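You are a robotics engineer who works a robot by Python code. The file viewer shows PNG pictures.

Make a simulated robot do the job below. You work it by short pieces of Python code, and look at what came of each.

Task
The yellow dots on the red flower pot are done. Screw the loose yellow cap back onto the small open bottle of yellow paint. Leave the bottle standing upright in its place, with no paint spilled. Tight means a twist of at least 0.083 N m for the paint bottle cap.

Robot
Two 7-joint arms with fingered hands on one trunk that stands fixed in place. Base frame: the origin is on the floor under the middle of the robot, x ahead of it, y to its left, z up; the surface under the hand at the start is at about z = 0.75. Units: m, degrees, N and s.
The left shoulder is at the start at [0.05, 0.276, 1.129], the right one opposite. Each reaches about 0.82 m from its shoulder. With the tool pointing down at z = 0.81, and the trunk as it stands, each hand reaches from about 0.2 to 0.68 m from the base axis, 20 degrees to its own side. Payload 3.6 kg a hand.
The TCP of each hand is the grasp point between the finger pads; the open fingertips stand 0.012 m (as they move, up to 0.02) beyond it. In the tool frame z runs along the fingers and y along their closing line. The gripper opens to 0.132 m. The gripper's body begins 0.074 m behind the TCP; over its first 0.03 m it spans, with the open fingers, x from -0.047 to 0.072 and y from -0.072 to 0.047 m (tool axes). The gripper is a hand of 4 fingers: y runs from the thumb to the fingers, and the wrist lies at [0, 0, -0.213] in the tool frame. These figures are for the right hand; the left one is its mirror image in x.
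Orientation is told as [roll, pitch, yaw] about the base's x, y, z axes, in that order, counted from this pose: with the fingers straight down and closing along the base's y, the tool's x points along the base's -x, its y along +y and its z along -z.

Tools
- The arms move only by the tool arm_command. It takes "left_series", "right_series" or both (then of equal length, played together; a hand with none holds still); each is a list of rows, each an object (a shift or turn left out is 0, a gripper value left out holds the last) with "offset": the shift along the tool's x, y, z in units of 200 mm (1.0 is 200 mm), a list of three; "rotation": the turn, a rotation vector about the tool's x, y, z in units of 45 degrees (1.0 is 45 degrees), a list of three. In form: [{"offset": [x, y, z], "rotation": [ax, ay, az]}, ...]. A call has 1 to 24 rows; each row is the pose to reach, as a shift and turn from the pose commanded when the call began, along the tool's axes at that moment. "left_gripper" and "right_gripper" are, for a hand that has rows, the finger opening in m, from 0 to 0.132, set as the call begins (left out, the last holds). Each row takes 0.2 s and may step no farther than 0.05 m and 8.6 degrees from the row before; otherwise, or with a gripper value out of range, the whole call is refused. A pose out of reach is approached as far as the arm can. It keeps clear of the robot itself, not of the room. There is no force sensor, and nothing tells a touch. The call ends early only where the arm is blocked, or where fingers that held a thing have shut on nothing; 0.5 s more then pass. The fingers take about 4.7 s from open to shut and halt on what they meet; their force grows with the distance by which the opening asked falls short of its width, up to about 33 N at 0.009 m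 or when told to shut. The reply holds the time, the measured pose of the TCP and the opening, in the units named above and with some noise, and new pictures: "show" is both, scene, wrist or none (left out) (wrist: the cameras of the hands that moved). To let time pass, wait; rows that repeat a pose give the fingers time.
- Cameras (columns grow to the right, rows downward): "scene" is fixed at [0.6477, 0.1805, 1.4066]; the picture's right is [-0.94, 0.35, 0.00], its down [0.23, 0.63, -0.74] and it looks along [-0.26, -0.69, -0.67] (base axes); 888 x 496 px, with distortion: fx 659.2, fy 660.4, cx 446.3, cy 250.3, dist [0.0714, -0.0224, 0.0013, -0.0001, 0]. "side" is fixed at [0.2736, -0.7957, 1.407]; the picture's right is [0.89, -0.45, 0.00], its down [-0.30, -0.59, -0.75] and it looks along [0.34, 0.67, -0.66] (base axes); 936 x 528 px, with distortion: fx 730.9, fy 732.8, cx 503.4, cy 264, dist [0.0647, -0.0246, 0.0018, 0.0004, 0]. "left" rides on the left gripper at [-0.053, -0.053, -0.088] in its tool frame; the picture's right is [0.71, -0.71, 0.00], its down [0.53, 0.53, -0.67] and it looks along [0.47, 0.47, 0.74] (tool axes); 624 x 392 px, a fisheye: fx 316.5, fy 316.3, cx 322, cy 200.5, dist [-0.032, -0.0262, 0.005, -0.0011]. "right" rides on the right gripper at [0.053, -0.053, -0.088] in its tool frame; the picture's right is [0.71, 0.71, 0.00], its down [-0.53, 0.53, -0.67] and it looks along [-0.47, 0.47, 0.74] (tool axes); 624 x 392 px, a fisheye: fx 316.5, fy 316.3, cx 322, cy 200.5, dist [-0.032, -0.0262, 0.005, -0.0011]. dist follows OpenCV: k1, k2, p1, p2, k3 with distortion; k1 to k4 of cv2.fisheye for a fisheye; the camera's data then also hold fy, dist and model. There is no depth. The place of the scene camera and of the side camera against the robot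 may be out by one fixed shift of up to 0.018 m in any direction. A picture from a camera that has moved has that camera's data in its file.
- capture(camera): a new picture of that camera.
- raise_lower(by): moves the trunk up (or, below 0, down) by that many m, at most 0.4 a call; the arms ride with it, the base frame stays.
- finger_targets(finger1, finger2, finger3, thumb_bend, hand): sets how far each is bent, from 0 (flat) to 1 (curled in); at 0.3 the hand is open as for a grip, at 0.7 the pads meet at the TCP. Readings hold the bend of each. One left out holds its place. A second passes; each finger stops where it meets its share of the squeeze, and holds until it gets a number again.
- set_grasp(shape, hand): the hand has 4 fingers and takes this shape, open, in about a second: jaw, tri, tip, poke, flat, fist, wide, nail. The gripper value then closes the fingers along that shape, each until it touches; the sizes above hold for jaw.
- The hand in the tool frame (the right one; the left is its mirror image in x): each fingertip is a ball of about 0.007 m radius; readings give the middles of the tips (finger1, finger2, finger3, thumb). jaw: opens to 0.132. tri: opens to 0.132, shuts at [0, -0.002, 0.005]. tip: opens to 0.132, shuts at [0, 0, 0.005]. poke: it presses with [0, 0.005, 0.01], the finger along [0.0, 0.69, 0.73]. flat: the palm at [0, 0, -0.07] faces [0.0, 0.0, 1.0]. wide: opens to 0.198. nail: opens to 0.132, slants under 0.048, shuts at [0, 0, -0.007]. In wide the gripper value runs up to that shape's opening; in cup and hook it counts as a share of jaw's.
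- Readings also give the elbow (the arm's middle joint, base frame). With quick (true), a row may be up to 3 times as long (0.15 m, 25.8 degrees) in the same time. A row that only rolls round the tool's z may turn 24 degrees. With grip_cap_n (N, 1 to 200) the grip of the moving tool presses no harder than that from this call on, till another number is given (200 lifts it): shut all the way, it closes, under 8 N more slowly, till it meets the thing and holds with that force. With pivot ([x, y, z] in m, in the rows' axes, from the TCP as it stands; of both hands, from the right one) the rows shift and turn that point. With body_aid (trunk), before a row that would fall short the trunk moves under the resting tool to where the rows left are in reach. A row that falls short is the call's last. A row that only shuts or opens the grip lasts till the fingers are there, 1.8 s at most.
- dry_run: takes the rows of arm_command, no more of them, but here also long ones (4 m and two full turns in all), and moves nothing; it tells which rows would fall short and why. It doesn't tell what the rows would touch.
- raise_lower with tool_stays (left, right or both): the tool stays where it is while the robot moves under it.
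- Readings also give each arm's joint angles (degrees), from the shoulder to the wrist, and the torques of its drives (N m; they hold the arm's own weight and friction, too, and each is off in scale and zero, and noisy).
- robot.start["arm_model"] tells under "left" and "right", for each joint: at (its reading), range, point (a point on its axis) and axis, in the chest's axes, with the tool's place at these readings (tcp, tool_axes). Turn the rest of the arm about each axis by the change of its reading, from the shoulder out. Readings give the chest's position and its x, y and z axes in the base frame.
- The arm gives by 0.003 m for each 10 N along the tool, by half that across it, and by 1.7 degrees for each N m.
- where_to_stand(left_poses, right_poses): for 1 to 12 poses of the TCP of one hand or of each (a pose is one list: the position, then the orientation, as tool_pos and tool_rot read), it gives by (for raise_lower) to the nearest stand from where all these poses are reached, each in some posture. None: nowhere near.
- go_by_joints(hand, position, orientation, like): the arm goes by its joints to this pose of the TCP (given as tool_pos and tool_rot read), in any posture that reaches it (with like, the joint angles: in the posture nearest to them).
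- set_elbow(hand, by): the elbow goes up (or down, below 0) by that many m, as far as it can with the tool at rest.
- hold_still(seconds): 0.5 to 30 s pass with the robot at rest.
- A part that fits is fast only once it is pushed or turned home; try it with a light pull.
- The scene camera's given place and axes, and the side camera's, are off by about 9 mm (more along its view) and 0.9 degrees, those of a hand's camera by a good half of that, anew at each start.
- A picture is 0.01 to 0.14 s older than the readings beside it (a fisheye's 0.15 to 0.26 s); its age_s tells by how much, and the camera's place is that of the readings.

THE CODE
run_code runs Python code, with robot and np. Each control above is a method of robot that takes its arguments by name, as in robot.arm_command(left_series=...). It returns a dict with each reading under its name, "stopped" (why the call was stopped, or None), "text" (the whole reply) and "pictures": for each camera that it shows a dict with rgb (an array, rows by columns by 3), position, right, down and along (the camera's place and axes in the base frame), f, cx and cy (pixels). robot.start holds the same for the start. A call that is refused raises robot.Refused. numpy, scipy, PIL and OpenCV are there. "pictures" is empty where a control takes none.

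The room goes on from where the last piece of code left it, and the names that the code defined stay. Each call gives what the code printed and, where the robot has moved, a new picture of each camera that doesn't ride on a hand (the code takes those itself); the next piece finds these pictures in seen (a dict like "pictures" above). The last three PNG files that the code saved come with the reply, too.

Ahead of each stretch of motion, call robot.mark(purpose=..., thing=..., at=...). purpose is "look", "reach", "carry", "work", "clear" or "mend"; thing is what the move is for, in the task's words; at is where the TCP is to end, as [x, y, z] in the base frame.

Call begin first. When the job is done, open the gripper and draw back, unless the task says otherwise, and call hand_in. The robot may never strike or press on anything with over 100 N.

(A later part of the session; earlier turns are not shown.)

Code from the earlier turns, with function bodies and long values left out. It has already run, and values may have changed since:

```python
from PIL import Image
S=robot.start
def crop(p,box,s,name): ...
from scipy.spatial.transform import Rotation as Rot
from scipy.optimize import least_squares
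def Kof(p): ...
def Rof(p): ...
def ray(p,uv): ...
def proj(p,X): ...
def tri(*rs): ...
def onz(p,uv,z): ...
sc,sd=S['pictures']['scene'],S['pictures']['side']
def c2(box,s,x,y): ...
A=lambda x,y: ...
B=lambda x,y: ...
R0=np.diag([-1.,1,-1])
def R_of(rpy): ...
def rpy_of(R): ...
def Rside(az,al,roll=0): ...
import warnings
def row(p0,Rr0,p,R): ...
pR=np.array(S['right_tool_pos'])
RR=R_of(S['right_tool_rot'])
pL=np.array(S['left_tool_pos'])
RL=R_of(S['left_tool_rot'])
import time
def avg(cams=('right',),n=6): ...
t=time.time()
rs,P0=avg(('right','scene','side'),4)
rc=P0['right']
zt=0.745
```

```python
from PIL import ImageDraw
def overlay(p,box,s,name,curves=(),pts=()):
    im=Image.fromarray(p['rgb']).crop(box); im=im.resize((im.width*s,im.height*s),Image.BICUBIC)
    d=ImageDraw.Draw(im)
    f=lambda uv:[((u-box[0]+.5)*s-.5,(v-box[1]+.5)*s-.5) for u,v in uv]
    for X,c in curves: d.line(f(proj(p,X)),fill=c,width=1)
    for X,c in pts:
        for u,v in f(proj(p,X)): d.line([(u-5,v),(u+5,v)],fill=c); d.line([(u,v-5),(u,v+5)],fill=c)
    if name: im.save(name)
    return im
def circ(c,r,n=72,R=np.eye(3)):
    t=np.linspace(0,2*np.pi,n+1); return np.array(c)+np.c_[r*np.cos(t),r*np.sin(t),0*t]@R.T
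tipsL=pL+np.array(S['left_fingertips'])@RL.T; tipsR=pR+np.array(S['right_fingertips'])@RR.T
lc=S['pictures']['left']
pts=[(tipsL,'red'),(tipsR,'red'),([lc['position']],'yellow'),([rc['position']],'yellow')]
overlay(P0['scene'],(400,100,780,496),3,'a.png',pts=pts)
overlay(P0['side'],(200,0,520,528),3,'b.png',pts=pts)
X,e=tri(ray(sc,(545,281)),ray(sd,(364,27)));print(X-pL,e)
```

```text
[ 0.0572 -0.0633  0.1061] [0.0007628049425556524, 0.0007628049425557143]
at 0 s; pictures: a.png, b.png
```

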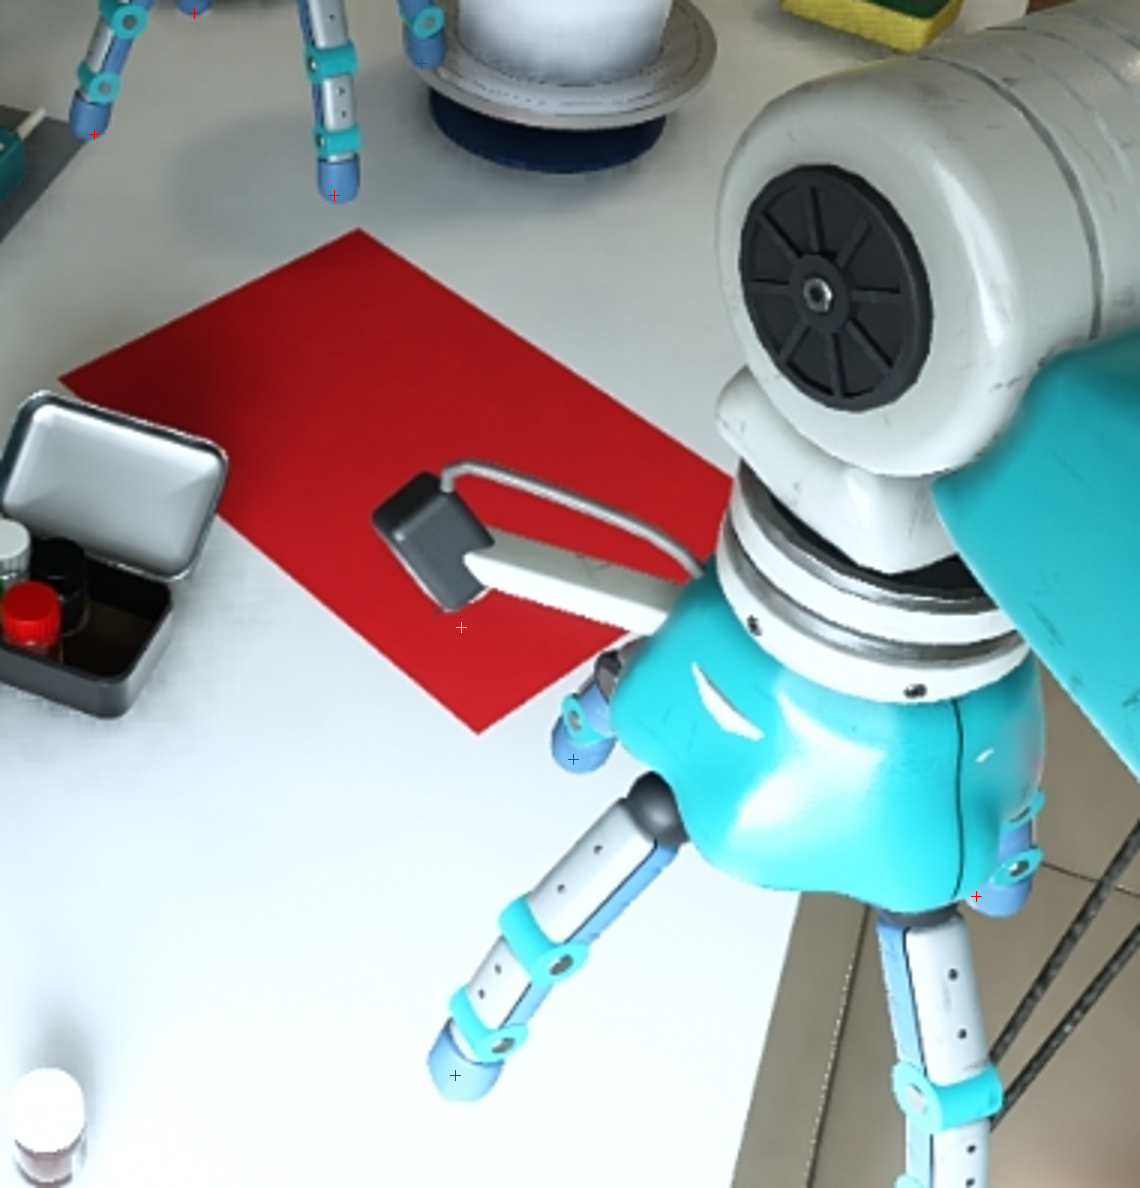

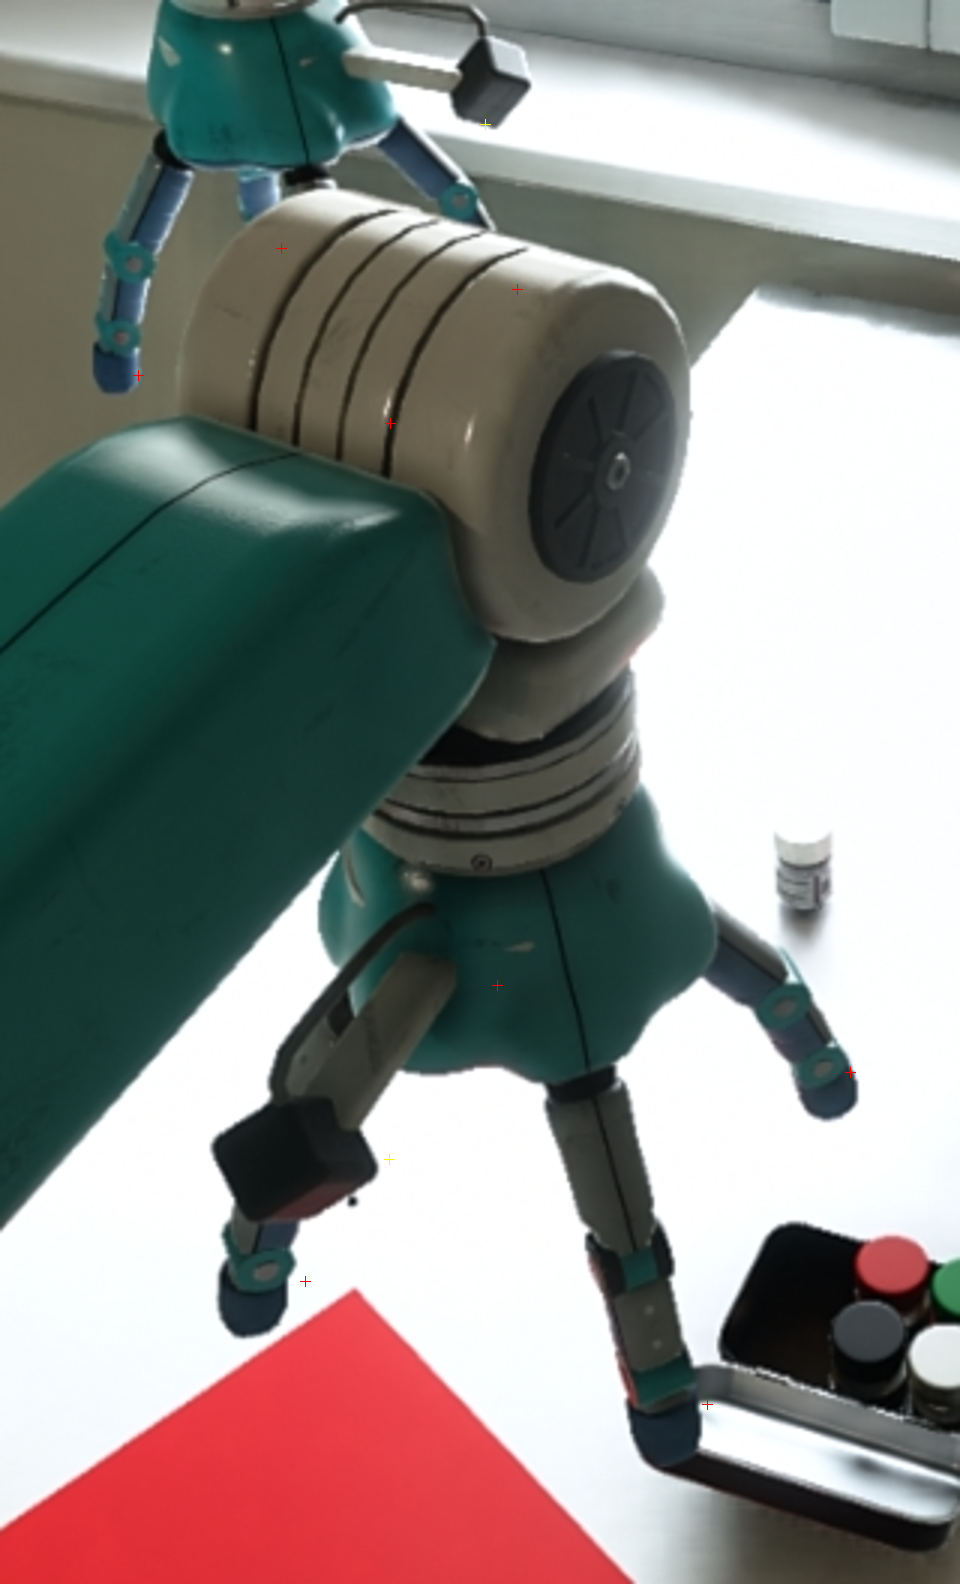

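```python
CAMP=np.array([0.053,-0.053,-0.088]); CAMR=RR.T@Rof(rc)
print(RR.T@(rc['position']-pR)); print(CAMR)
views={'scene':P0['scene'],'side':P0['side'],'h0':rc}
def corr(name,x,p=None):
    p=dict(views[name] if p is None else p); R=Rof(p)
    i={'scene':0,'side':6}.get(name,12)
    pos=p['position']+R@x[i:i+3]+(x[18:21] if i<12 else 0)
    R=R@Rot.from_rotvec(x[i+3:i+6]).as_matrix()
    p.update(position=pos,right=R[:,0],down=R[:,1],along=R[:,2]); return p
A3=lambda x,y:c2((400,100),3,x,y);B3=lambda x,y:c2((200,0),3,x,y);H2=lambda x,y:c2((0,0),2,x,y)
known=[('scene',tipsR[2],A3(90,122),1),('scene',tipsR[1],A3(339,184),1),('scene',tipsR[0],A3(425,52),1),
('scene',tipsL[0],A3(465,1068),1.5),('scene',tipsL[3],A3(582,744),1.5),('scene',tipsL[2],A3(1000,884),1.5),
('side',tipsL[2],B3(116,372),1),('side',tipsR[2],B3(829,1093),1.5),('side',tipsR[0],B3(252,1305),1.5),('side',tipsR[3],B3(665,1435),1.5),
('h0',tipsR[3],H2(340,142),3),('h0',tipsR[0],H2(958,143),3),('h0',tipsR[2],H2(449,538),3),('h0',tipsR[1],H2(845,535),3)]
obs={'cap':{'scene':A(567,237),'side':B(351,683)},'mouth':{'scene':A(466,381),'side':B(316,297)},'blue':{'scene':A(140,502),'side':B(553,90)},
'red':{'scene':H2(820,602),'side':B3(891,1265),'h0':H2(569,361)},
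'green':{'scene':H2(781,588),'side':(522.3,429),'h0':H2(521,361)},
'whitetin':{'scene':H2(800,559),'side':(515.3,451.3),'h0':H2(512,320)},
'black':{'side':B3(868,1333),'h0':H2(564,320)},
'paper1':{'scene':A3(478,736),'side':B3(355,1288),'h0':H2(884,264)},
'paper2':{'scene':A3(59,379),'h0':H2(410,44)},
}
def BA(sig=0.7):
    names=list(obs); x0=np.zeros(21)
    X0=np.array([tri(*[ray(views[v],uv) for v,uv in obs[n].items()])[0] for n in names])
    pri=np.r_[[.005,.005,.009],[.009]*3,[.005,.005,.009],[.009]*3,[.003,.003,.005],[.006]*3,[.008]*3]
    def res(z):
        x=z[:21];X=z[21:].reshape(-1,3); cs={v:corr(v,x) for v in views}
        r=[x/pri]
        for v,P,uv,s in known: r.append((proj(cs[v],P)[0]-uv)/s)
        for n,P in zip(names,X):
            for v,uv in obs[n].items(): r.append((proj(cs[v],P)[0]-uv)/sig)
        return np.concatenate(r)
    s=least_squares(res,np.r_[x0,X0.ravel()],x_scale=0.01)
    C=np.sqrt(np.diag(np.linalg.inv(s.jac.T@s.jac)))
    print('cost',s.cost,len(s.fun)-len(s.x)); print(s.x[:18].reshape(3,6),s.x[18:21]); print(C[12:18])
    X=dict(zip(names,s.x[21:].reshape(-1,3)))
    for i,n in enumerate(names): print(n,X[n],C[21+3*i:24+3*i],{v:np.round(proj(corr(v,s.x),X[n])[0]-uv,1).tolist() for v,uv in obs[n].items()})
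    return s.x[:21],X
cx,XX=BA()
csc=corr('scene',cx);ch=corr('h0',cx)
print('lidL',tri(ray(csc,(413,231)),ray(ch,(226,102))))
print('water',tri(ray(csc,(274,176)),ray(ch,(55,147))))
print('brushjar',tri(ray(csc,(192,184)),ray(ch,(64,254))))
```

```text
[ 0.0533 -0.0521 -0.0873]
[[ 0.7073 -0.5254 -0.4729]
 [ 0.7069  0.5275  0.4712]
 [ 0.0019 -0.6676  0.7445]]
cost 11.8869891989634 45
[[ 0.0017  0.0017  0.01    0.0077  0.0012  0.0017]
 [ 0.0024 -0.0027  0.0054  0.0061  0.0027 -0.0165]
 [-0.0016 -0.0014 -0.0029  0.0036  0.0045  0.0055]] [ 0.0037  0.003  -0.0062]
[0.0009 0.0009 0.0011 0.0042 0.0038 0.0038]
cap [ 0.5923 -0.5018  0.764 ] [0.0014 0.0014 0.0019] {'scene': [0.1, 0.0], 'side': [0.1, -0.0]}
mouth [ 0.6194 -0.4486  0.7845] [0.0014 0.0013 0.0017] {'scene': [-0.0, -0.0], 'side': [-0.0, 0.0]}
blue [ 0.6789 -0.4334  0.7902] [0.0015 0.0014 0.0018] {'scene': [-0.2, -0.1], 'side': [-0.1, 0.1]}
red [ 0.4883 -0.38    0.7907] [0.0011 0.001  0.0014] {'scene': [0.0, -0.1], 'side': [0.2, -0.1], 'h0': [0.2, -0.1]}
green [ 0.5074 -0.3998  0.791 ] [0.0011 0.001  0.0014] {'scene': [0.4, 0.1], 'side': [0.3, -0.1], 'h0': [-0.1, -0.0]}
whitetin [ 0.4886 -0.4204  0.7915] [0.0011 0.001  0.0014] {'scene': [0.2, 0.0], 'side': [0.1, 0.2], 'h0': [0.0, 0.2]}
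black [ 0.4701 -0.3997  0.7891] [0.0016 0.0018 0.0032] {'side': [0.1, -0.3], 'h0': [-0.0, -0.3]}
paper1 [ 0.3265 -0.2786  0.7509] [0.0011 0.0011 0.0015] {'scene': [-0.3, 0.0], 'side': [-0.1, 0.3], 'h0': [0.3, 0.3]}
paper2 [ 0.4163 -0.5582  0.7536] [0.0012 0.0015 0.0024] {'scene': [-0.1, -0.0], 'h0': [0.1, -0.0]}
lidL (array([ 0.4469, -0.4869,  0.8083]), [0.0010673307719054226, 0.001067330771905694])
water (array([ 0.6058, -0.6345,  0.8406]), [0.0011782099763743808, 0.0011782099763737886])
brushjar (array([ 0.7081, -0.5658,  0.8985]), [0.0016500110647563058, 0.0016500110647567773])
at 0 s; pictures: none, as the robot has not moved
```

```python
b=onz(csc,(583,137),0.752);print(b)
for z in [0.86,0.88,0.90,0.92,0.94]: print(onz(csc,(597,47),z),np.linalg.norm(onz(csc,(555,45),z)-onz(csc,(639,50),z)))
Rz=lambda a:Rot.from_euler('z',a,degrees=True).as_matrix()@R0
rows=[row(pR,RR,pR+(np.array([0.592,-0.502,0.80])-pR)*t,Rz(240*t)) for t in np.linspace(0,1,9)[1:]]
for r_,t in zip(rows,np.linspace(0,1,9)[1:]): r_['rotation']=[0,0,-240*t/45]
print(robot.dry_run(right_series=rows)['text'])
```

```text
[ 0.0599 -0.6932  0.752 ]
[-0.0138 -0.805   0.86  ] 0.1500829166847113
[ 0.0111 -0.7681  0.88  ] 0.14444462778762332
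[ 0.0359 -0.7312  0.9   ] 0.13880633889053534
[ 0.0608 -0.6942  0.92  ] 0.13316804999344756
[ 0.0856 -0.6573  0.94  ] 0.12752976109635958
every row is in reach
right fingertips at the last pose, as now bent (base frame): [[0.628, -0.439, 0.797], [0.654, -0.538, 0.797], [0.556, -0.564, 0.797], [0.528, -0.465, 0.797]]
at 0 s; pictures: scene, side
```

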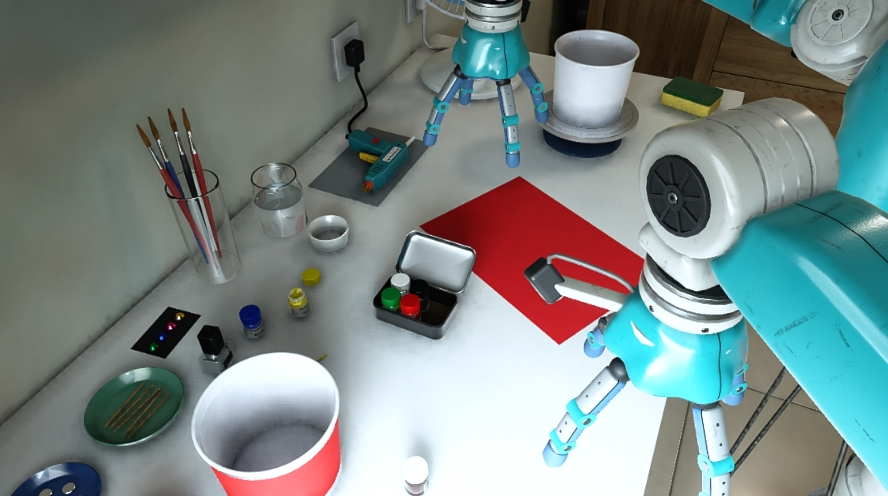

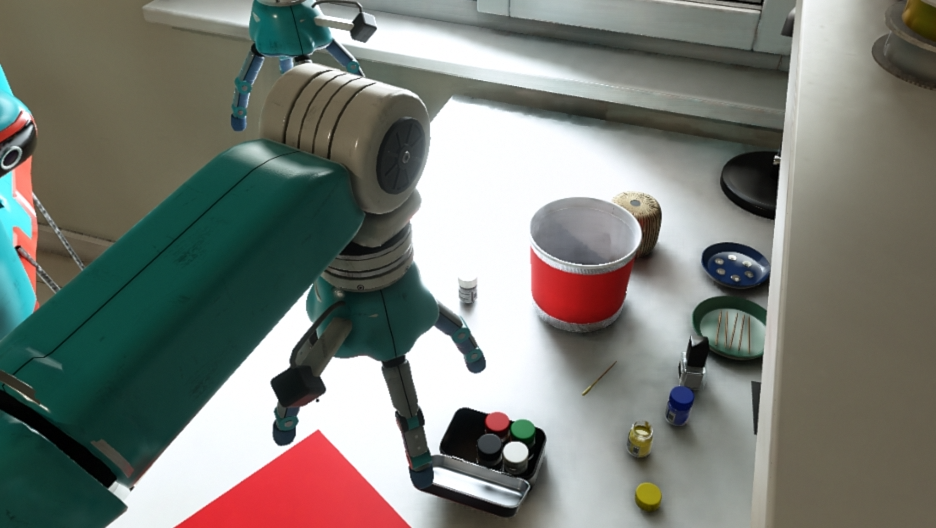

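```python
cmd={'p':pR.copy(),'yaw':0.0}
LOG=[]
def brief(r):
    LOG.append((dict(p=cmd['p'].copy(),yaw=cmd['yaw']),{k:v for k,v in r.items() if k!='pictures'}))
    print('stopped',r['stopped'],'| cmd',cmd)
    print('\n'.join(l for l in r['text'].split('\n') if not l.startswith('left_')))
def mkrows(wps):
    Rc=Rz(cmd['yaw'])
    return [{'offset':(Rc.T@(np.array(p)-cmd['p'])/0.2).tolist(),'rotation':[0,0,float(-(y-cmd['yaw'])/45)]} for p,y in wps]
def go(wps,**kw):
    r=robot.arm_command(right_series=mkrows(wps),**kw)
    cmd['p']=np.array(wps[-1][0],float);cmd['yaw']=float(wps[-1][1]); brief(r); return r
def line(p,yaw,n): return [(cmd['p']+(np.array(p)-cmd['p'])*t,cmd['yaw']+(yaw-cmd['yaw'])*t) for t in np.linspace(0,1,n+1)[1:]]
robot.mark(purpose='reach',thing='yellow cap',at=[0.592,-0.502,0.77])
r=go(line([0.49,-0.462,0.975],135,16),right_gripper=0.048)
views['h1']=avg(('right',),4)[1]['right']
if r['stopped'] is None:
    r=robot.raise_lower(by=-0.125); cmd['p'][2]-=0.125; brief(r); print(r['left_tool_pos'])
    views['h2']=avg(('right',),4)[1]['right']
    overlay(views['h2'],(0,0,624,392),2,'b.png',pts=[])
overlay(views['h1'],(0,0,624,392),2,'a.png',pts=[])
```

```text
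stopped None | cmd {'p': array([ 0.49 , -0.462,  0.975]), 'yaw': 135.0}
t: 4.2
right_tool_pos: [0.4886, -0.4627, 0.9761]
right_tool_rot: [0.2, 0.0, 134.7]
right_opening: 0.0468
right_shape: jaw
right_bend: [0.56, 0.55, 0.55, 0.56]
right_fingertips: [[0.0314, 0.0002, 0.0045], [0.0001, 0.0306, 0.0045], [-0.0309, -0.0002, 0.0049], [0.0003, -0.0315, 0.0059]]
right_joint angles: [62.3, 75.4, -41.7, 85.0, -91.5, 103.9, -22.1]
right_joint torques: [9.11, 6.79, 5.12, 0.86, 0.0, -0.23, 0.0]
right_elbow: [0.2178, -0.544, 1.1253]
right joints allow a turn about the tool's z of: [190.0, -150.0]
trunk travel left (down, up): [-0.387, 0.289]
chest position: [0.0105, 0.0001, 1.1091]
chest axes: [[0.999, 0.0001, -0.0453], [-0.0001, 1.0, 0.0001], [0.0453, -0.0001, 0.999]]
stopped None | cmd {'p': array([ 0.49 , -0.462,  0.85 ]), 'yaw': 135.0}
t: 6.3
right_tool_pos: [0.4892, -0.4623, 0.8528]
right_tool_rot: [0.2, 0.0, 135.1]
right_opening: 0.0468
right_shape: jaw
right_bend: [0.56, 0.55, 0.55, 0.56]
right_fingertips: [[0.0314, 0.0002, 0.0045], [0.0001, 0.0306, 0.0045], [-0.0309, -0.0002, 0.0049], [0.0003, -0.0315, 0.0059]]
right_joint angles: [63.8, 80.0, -39.8, 89.8, -89.0, 102.9, -20.7]
right_joint torques: [8.33, 6.46, 4.63, 0.16, -0.16, -0.35, -0.05]
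right_elbow: [0.2193, -0.5494, 1.004]
trunk travel left (down, up): [-0.262, 0.414]
chest position: [0.0271, -0.0005, 0.9842]
chest axes: [[0.9919, 0.0001, -0.1273], [-0.0001, 1.0, -0.0001], [0.1273, 0.0001, 0.9919]]
[0.4177, -0.0274, 0.8635]
at 6 s; pictures: scene, side, b.png, a.png
```

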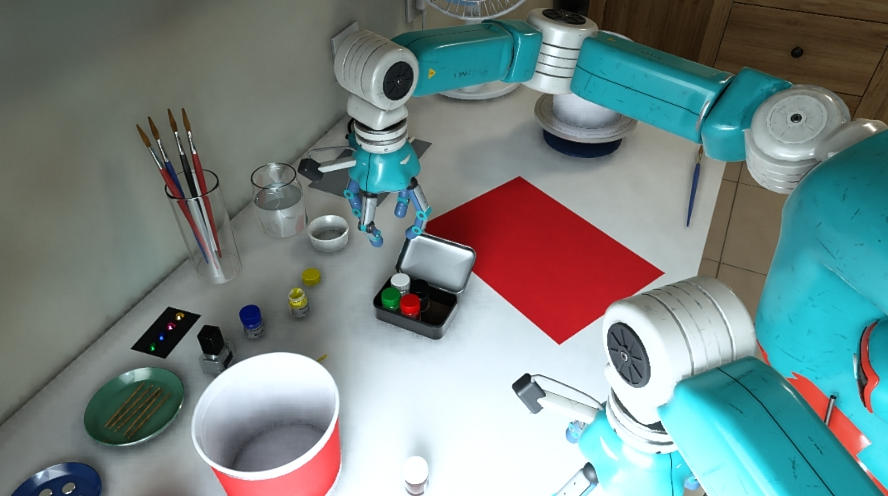

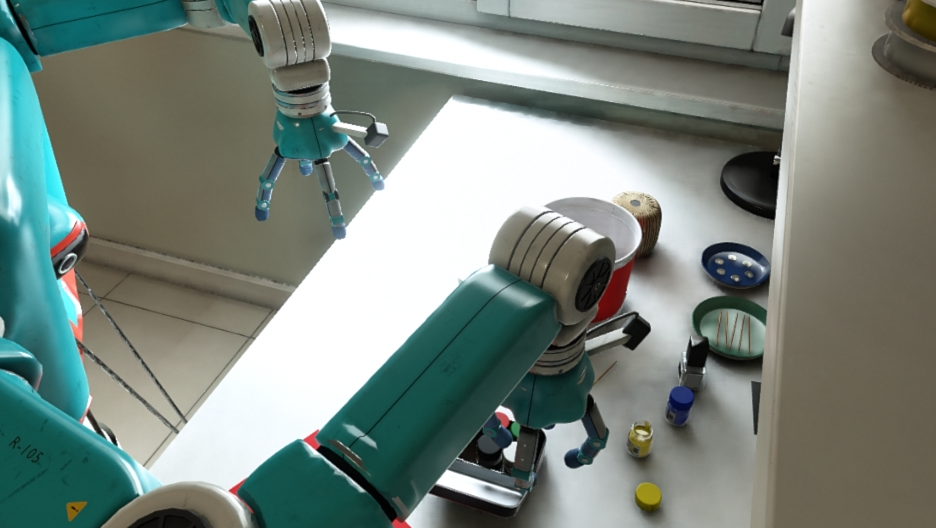

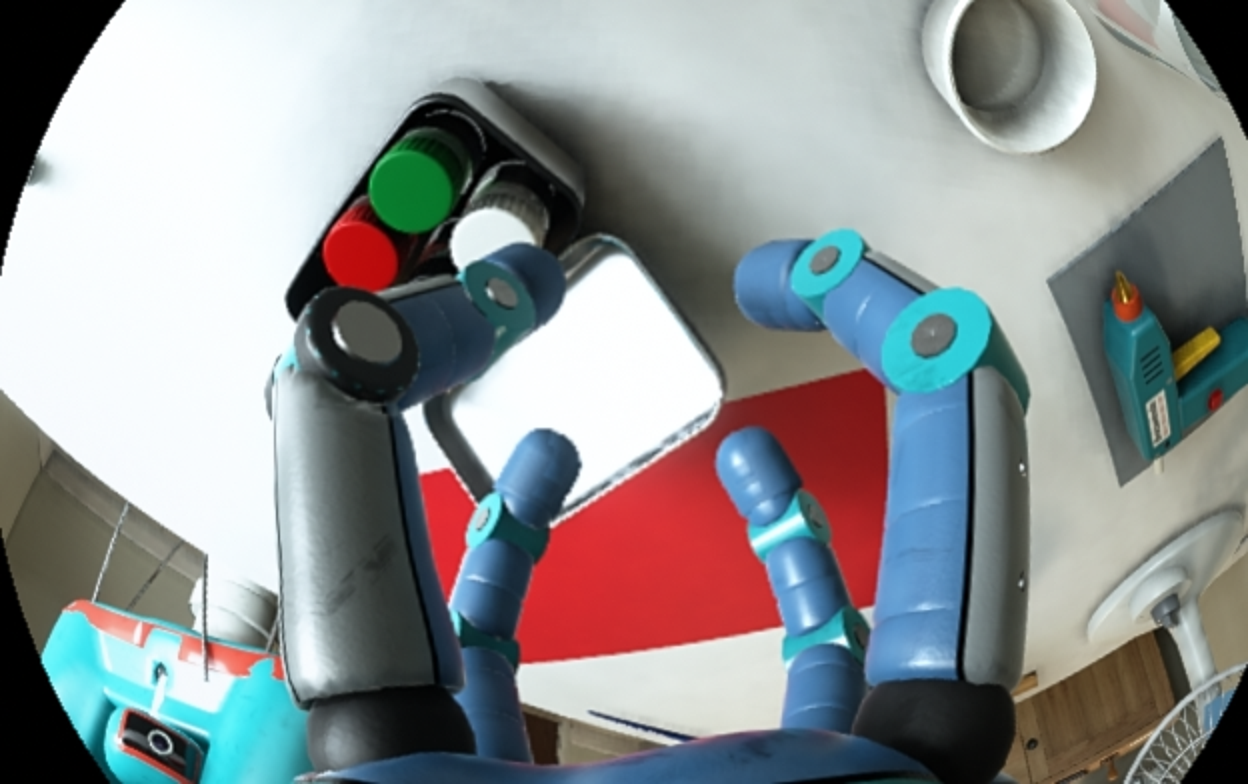

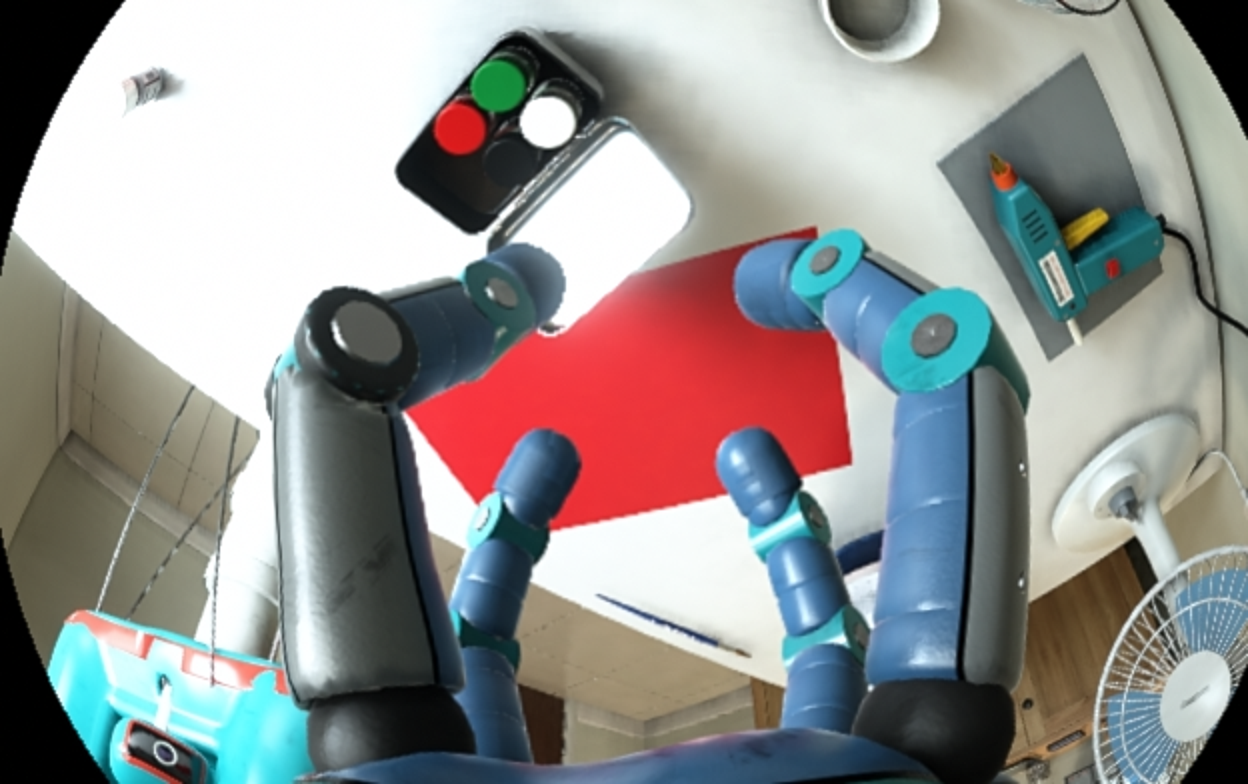

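```python
def addobs(v,d,f=H2):
    for k,uv in d.items(): obs.setdefault(k,{})[v]=f(*uv)
I=lambda x,y:(x,y)
addobs('h1',{'green':(498,85),'red':(460,128),'whitetin':(548,123),'black':(510,162),'paper2':(816,226),'paper3':(852,464),'mat1':(938,164),'mat2':(1084,53),'mat3':(1048,362)})
addobs('h2',{'green':(411,192),'red':(361,255),'mat1':(1047,282),'mat2':(1221,137),'mat3':(1121,487)})
addobs('scene',{'paper3':(1039,352),'mat1':(755,413),'mat2':(618,372)})
addobs('h0',{'mat1':(278,50),'mat2':(133,105)})
cx,XX=BA()
def toolcam():
    p=dict(views['h2']); Rn=np.array([[.7071,.7071,0],[-.5265,.5265,-.6676],[-.472,.472,.7445]])
    p.update(position=np.array([0.0533,-0.0533,-0.0878]),right=Rn[0],down=Rn[1],along=Rn[2]); return corr('h2',cx,p)
tc=toolcam()
for nm,uv in {'PIP47':(934,335),'DIP47':(824,260),'PIP132':(1001,318),'DIP132':(969,172)}.items():
    o,d=ray(tc,H2(*uv)); print(nm,[o+d*(y-o[1])/d[1] for y in (-0.008,-0.010)])
```

```text
cost 22.63021588033503 71
[[ 0.0016  0.0014  0.0098  0.0054  0.0022 -0.0001]
 [ 0.0025 -0.0029  0.0055  0.004   0.0016 -0.015 ]
 [-0.0008 -0.0006 -0.0037  0.0083  0.0027  0.0072]] [ 0.0044  0.0028 -0.0051]
[0.0007 0.0007 0.0009 0.0021 0.0023 0.0023]
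cap [ 0.5925 -0.5018  0.7623] [0.0008 0.0009 0.0014] {'scene': [0.2, 0.0], 'side': [0.1, -0.0]}
mouth [ 0.6196 -0.4485  0.7829] [0.0008 0.0009 0.0014] {'scene': [0.0, 0.0], 'side': [0.0, -0.0]}
blue [ 0.6792 -0.4333  0.7886] [0.0009 0.001  0.0014] {'scene': [-0.1, -0.0], 'side': [-0.1, 0.0]}
red [ 0.4886 -0.3793  0.7889] [0.0004 0.0004 0.0009] {'scene': [-0.1, 0.6], 'side': [0.4, -0.1], 'h0': [0.4, 0.2], 'h1': [0.7, -0.4], 'h2': [-0.1, 0.6]}
green [ 0.5074 -0.3994  0.7896] [0.0004 0.0004 0.001 ] {'scene': [0.5, 0.3], 'side': [0.3, -0.2], 'h0': [0.2, 0.3], 'h1': [0.7, 0.2], 'h2': [-0.1, -0.1]}
whitetin [ 0.4881 -0.4204  0.7906] [0.0005 0.0005 0.0011] {'scene': [0.5, -0.3], 'side': [-0.2, 0.2], 'h0': [0.3, 0.4], 'h1': [0.2, -0.6]}
black [ 0.469  -0.4006  0.7896] [0.0005 0.0006 0.0014] {'side': [-0.2, -0.1], 'h0': [-0.3, -0.2], 'h1': [-0.2, -0.0]}
paper1 [ 0.3258 -0.2782  0.75  ] [0.0007 0.0008 0.0012] {'scene': [-0.2, 0.0], 'side': [-0.1, 0.3], 'h0': [0.1, 0.4]}
paper2 [ 0.4158 -0.5596  0.751 ] [0.0006 0.0008 0.0015] {'scene': [-0.1, -0.1], 'h0': [-0.0, -0.1], 'h1': [-0.2, -0.1]}
paper3 [ 0.2197 -0.6209  0.7539] [0.0023 0.0021 0.0027] {'h1': [0.1, 0.2], 'scene': [-0.1, 0.2]}
mat1 [ 0.462  -0.6267  0.752 ] [0.0007 0.001  0.0013] {'h1': [-1.0, -0.7], 'h2': [0.8, 0.3], 'scene': [0.4, 0.1], 'h0': [-0.2, -0.4]}
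mat2 [ 0.5529 -0.7187  0.7518] [0.0009 0.0016 0.0014] {'h1': [-1.0, -0.2], 'h2': [0.4, 0.3], 'scene': [-0.7, -0.2], 'h0': [-0.2, -0.4]}
mat3 [ 0.3163 -0.7719  0.7466] [0.0038 0.0045 0.0037] {'h1': [0.3, -0.2], 'h2': [-0.3, 0.1]}
PIP47 [array([ 0.0515, -0.008 , -0.0385]), array([ 0.0517, -0.01  , -0.0407])]
DIP47 [array([ 0.0437, -0.008 , -0.0125]), array([ 0.0442, -0.01  , -0.0157])]
PIP132 [array([ 0.0589, -0.008 , -0.0424]), array([ 0.0587, -0.01  , -0.0444])]
DIP132 [array([ 0.0684, -0.008 , -0.017 ]), array([ 0.0679, -0.01  , -0.02  ])]
at 6 s; pictures: none, as the robot has not moved
```

```python
cmd['p']=np.array([0.4895,-0.4622,0.8520])
p0=cmd['p'].copy();p1=np.array([0.592,-0.499,0.812])
w=[]
for t in np.linspace(0,1,11)[1:]:
    s=np.sin(t*np.pi/2); w.append((np.r_[p0[:2]+(p1-p0)[:2]*s,p0[2]+(p1-p0)[2]*t**2],135+77*t))
r=go(w)
_,P=avg(('right','scene','side'),4); views['h3']=P['right']
RC=0.013
def show(p,name,box=(0,0,624,392),s=2,v='h',extra=()):
    return overlay(corr(v,cx,p),box,s,name,curves=[(circ(XX['cap'],RC),'red'),(circ(XX['mouth'],0.011),'red')]+list(extra))
show(views['h3'],'a.png')
```

```text
stopped None | cmd {'p': array([ 0.592, -0.499,  0.812]), 'yaw': 212.0}
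t: 8.9
right_tool_pos: [0.5928, -0.4981, 0.8115]
right_tool_rot: [0.2, -0.1, -147.8]
right_opening: 0.0468
right_shape: jaw
right_bend: [0.56, 0.55, 0.55, 0.56]
right_fingertips: [[0.0314, 0.0002, 0.0045], [0.0001, 0.0306, 0.0045], [-0.0309, -0.0002, 0.0049], [0.0003, -0.0315, 0.0059]]
right_joint angles: [76.6, 62.0, -50.5, 50.1, -100.0, 98.3, -119.2]
right_joint torques: [11.02, 5.55, 3.62, 1.12, 0.01, -0.27, -0.04]
right_elbow: [0.3032, -0.4834, 0.9917]
right joints allow a turn about the tool's z of: [290.0, -50.0]
trunk travel left (down, up): [-0.262, 0.414]
chest position: [0.0275, -0.0007, 0.9841]
chest axes: [[0.9918, 0.0, -0.1278], [0.0, 1.0, 0.0001], [0.1278, -0.0001, 0.9918]]
at 9 s; pictures: scene, side, a.png
```

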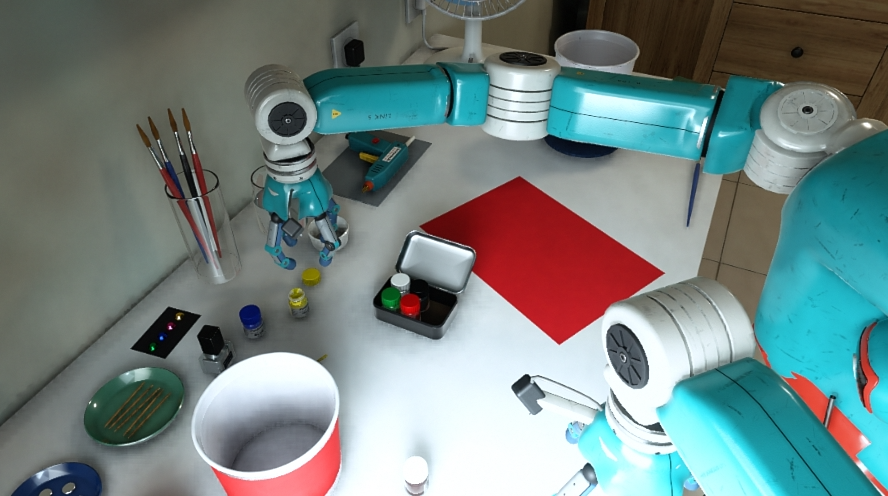

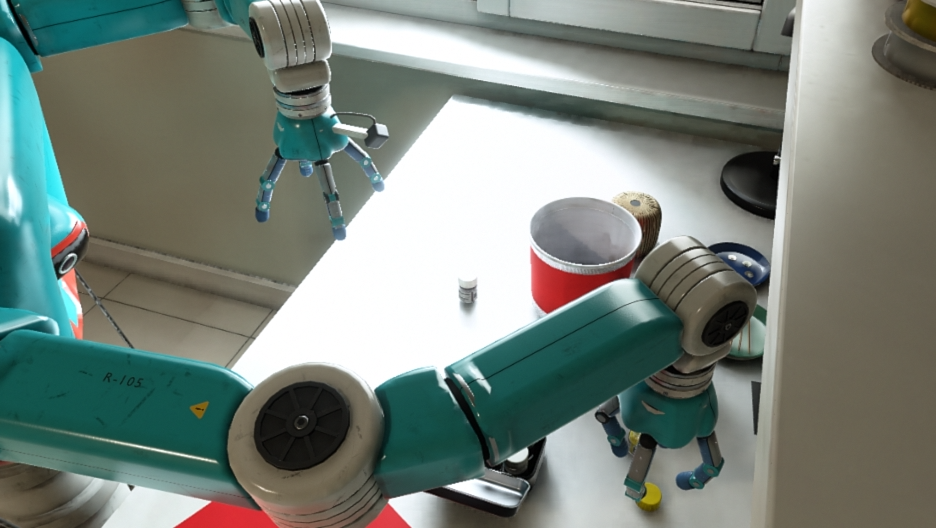

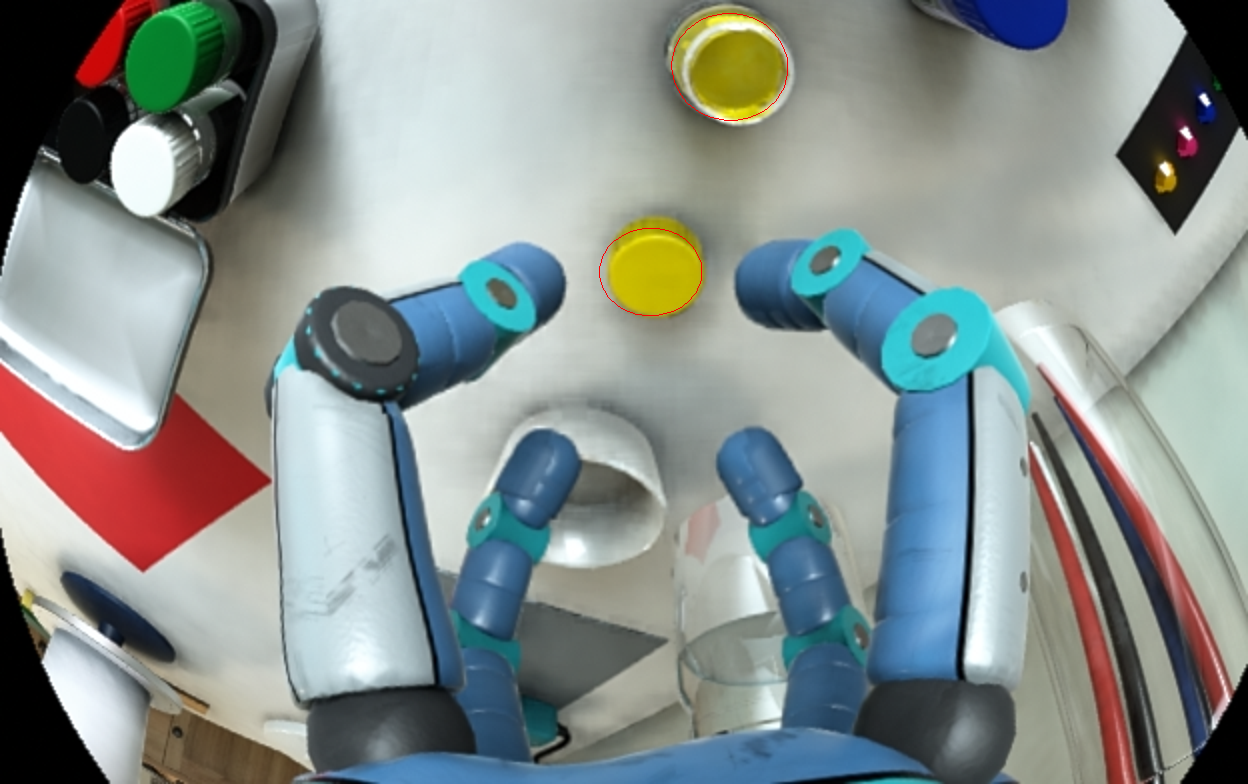

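```python
overlay(views['h3'],(280,0,420,170),7,'a.png')
overlay(P['scene'],(240,200,360,330),8,'b.png')
overlay(P['side'],(580,390,740,528),6,'c.png')
print({k:views['h3'][k] for k in ['position','right','along']})
print([robot.capture(camera='right')['pictures']['right']['position'] for i in range(3)])
P3=P
```

```text
{'position': array([ 0.6086, -0.4256,  0.8999]), 'right': array([ 0.975 , -0.2223, -0.0018]), 'along': array([-0.1503, -0.6532, -0.7421])}
[array([ 0.6086, -0.4256,  0.8999]), array([ 0.6086, -0.4256,  0.8999]), array([ 0.6086, -0.4256,  0.8999])]
at 9 s; pictures: a.png, b.png, c.png
```

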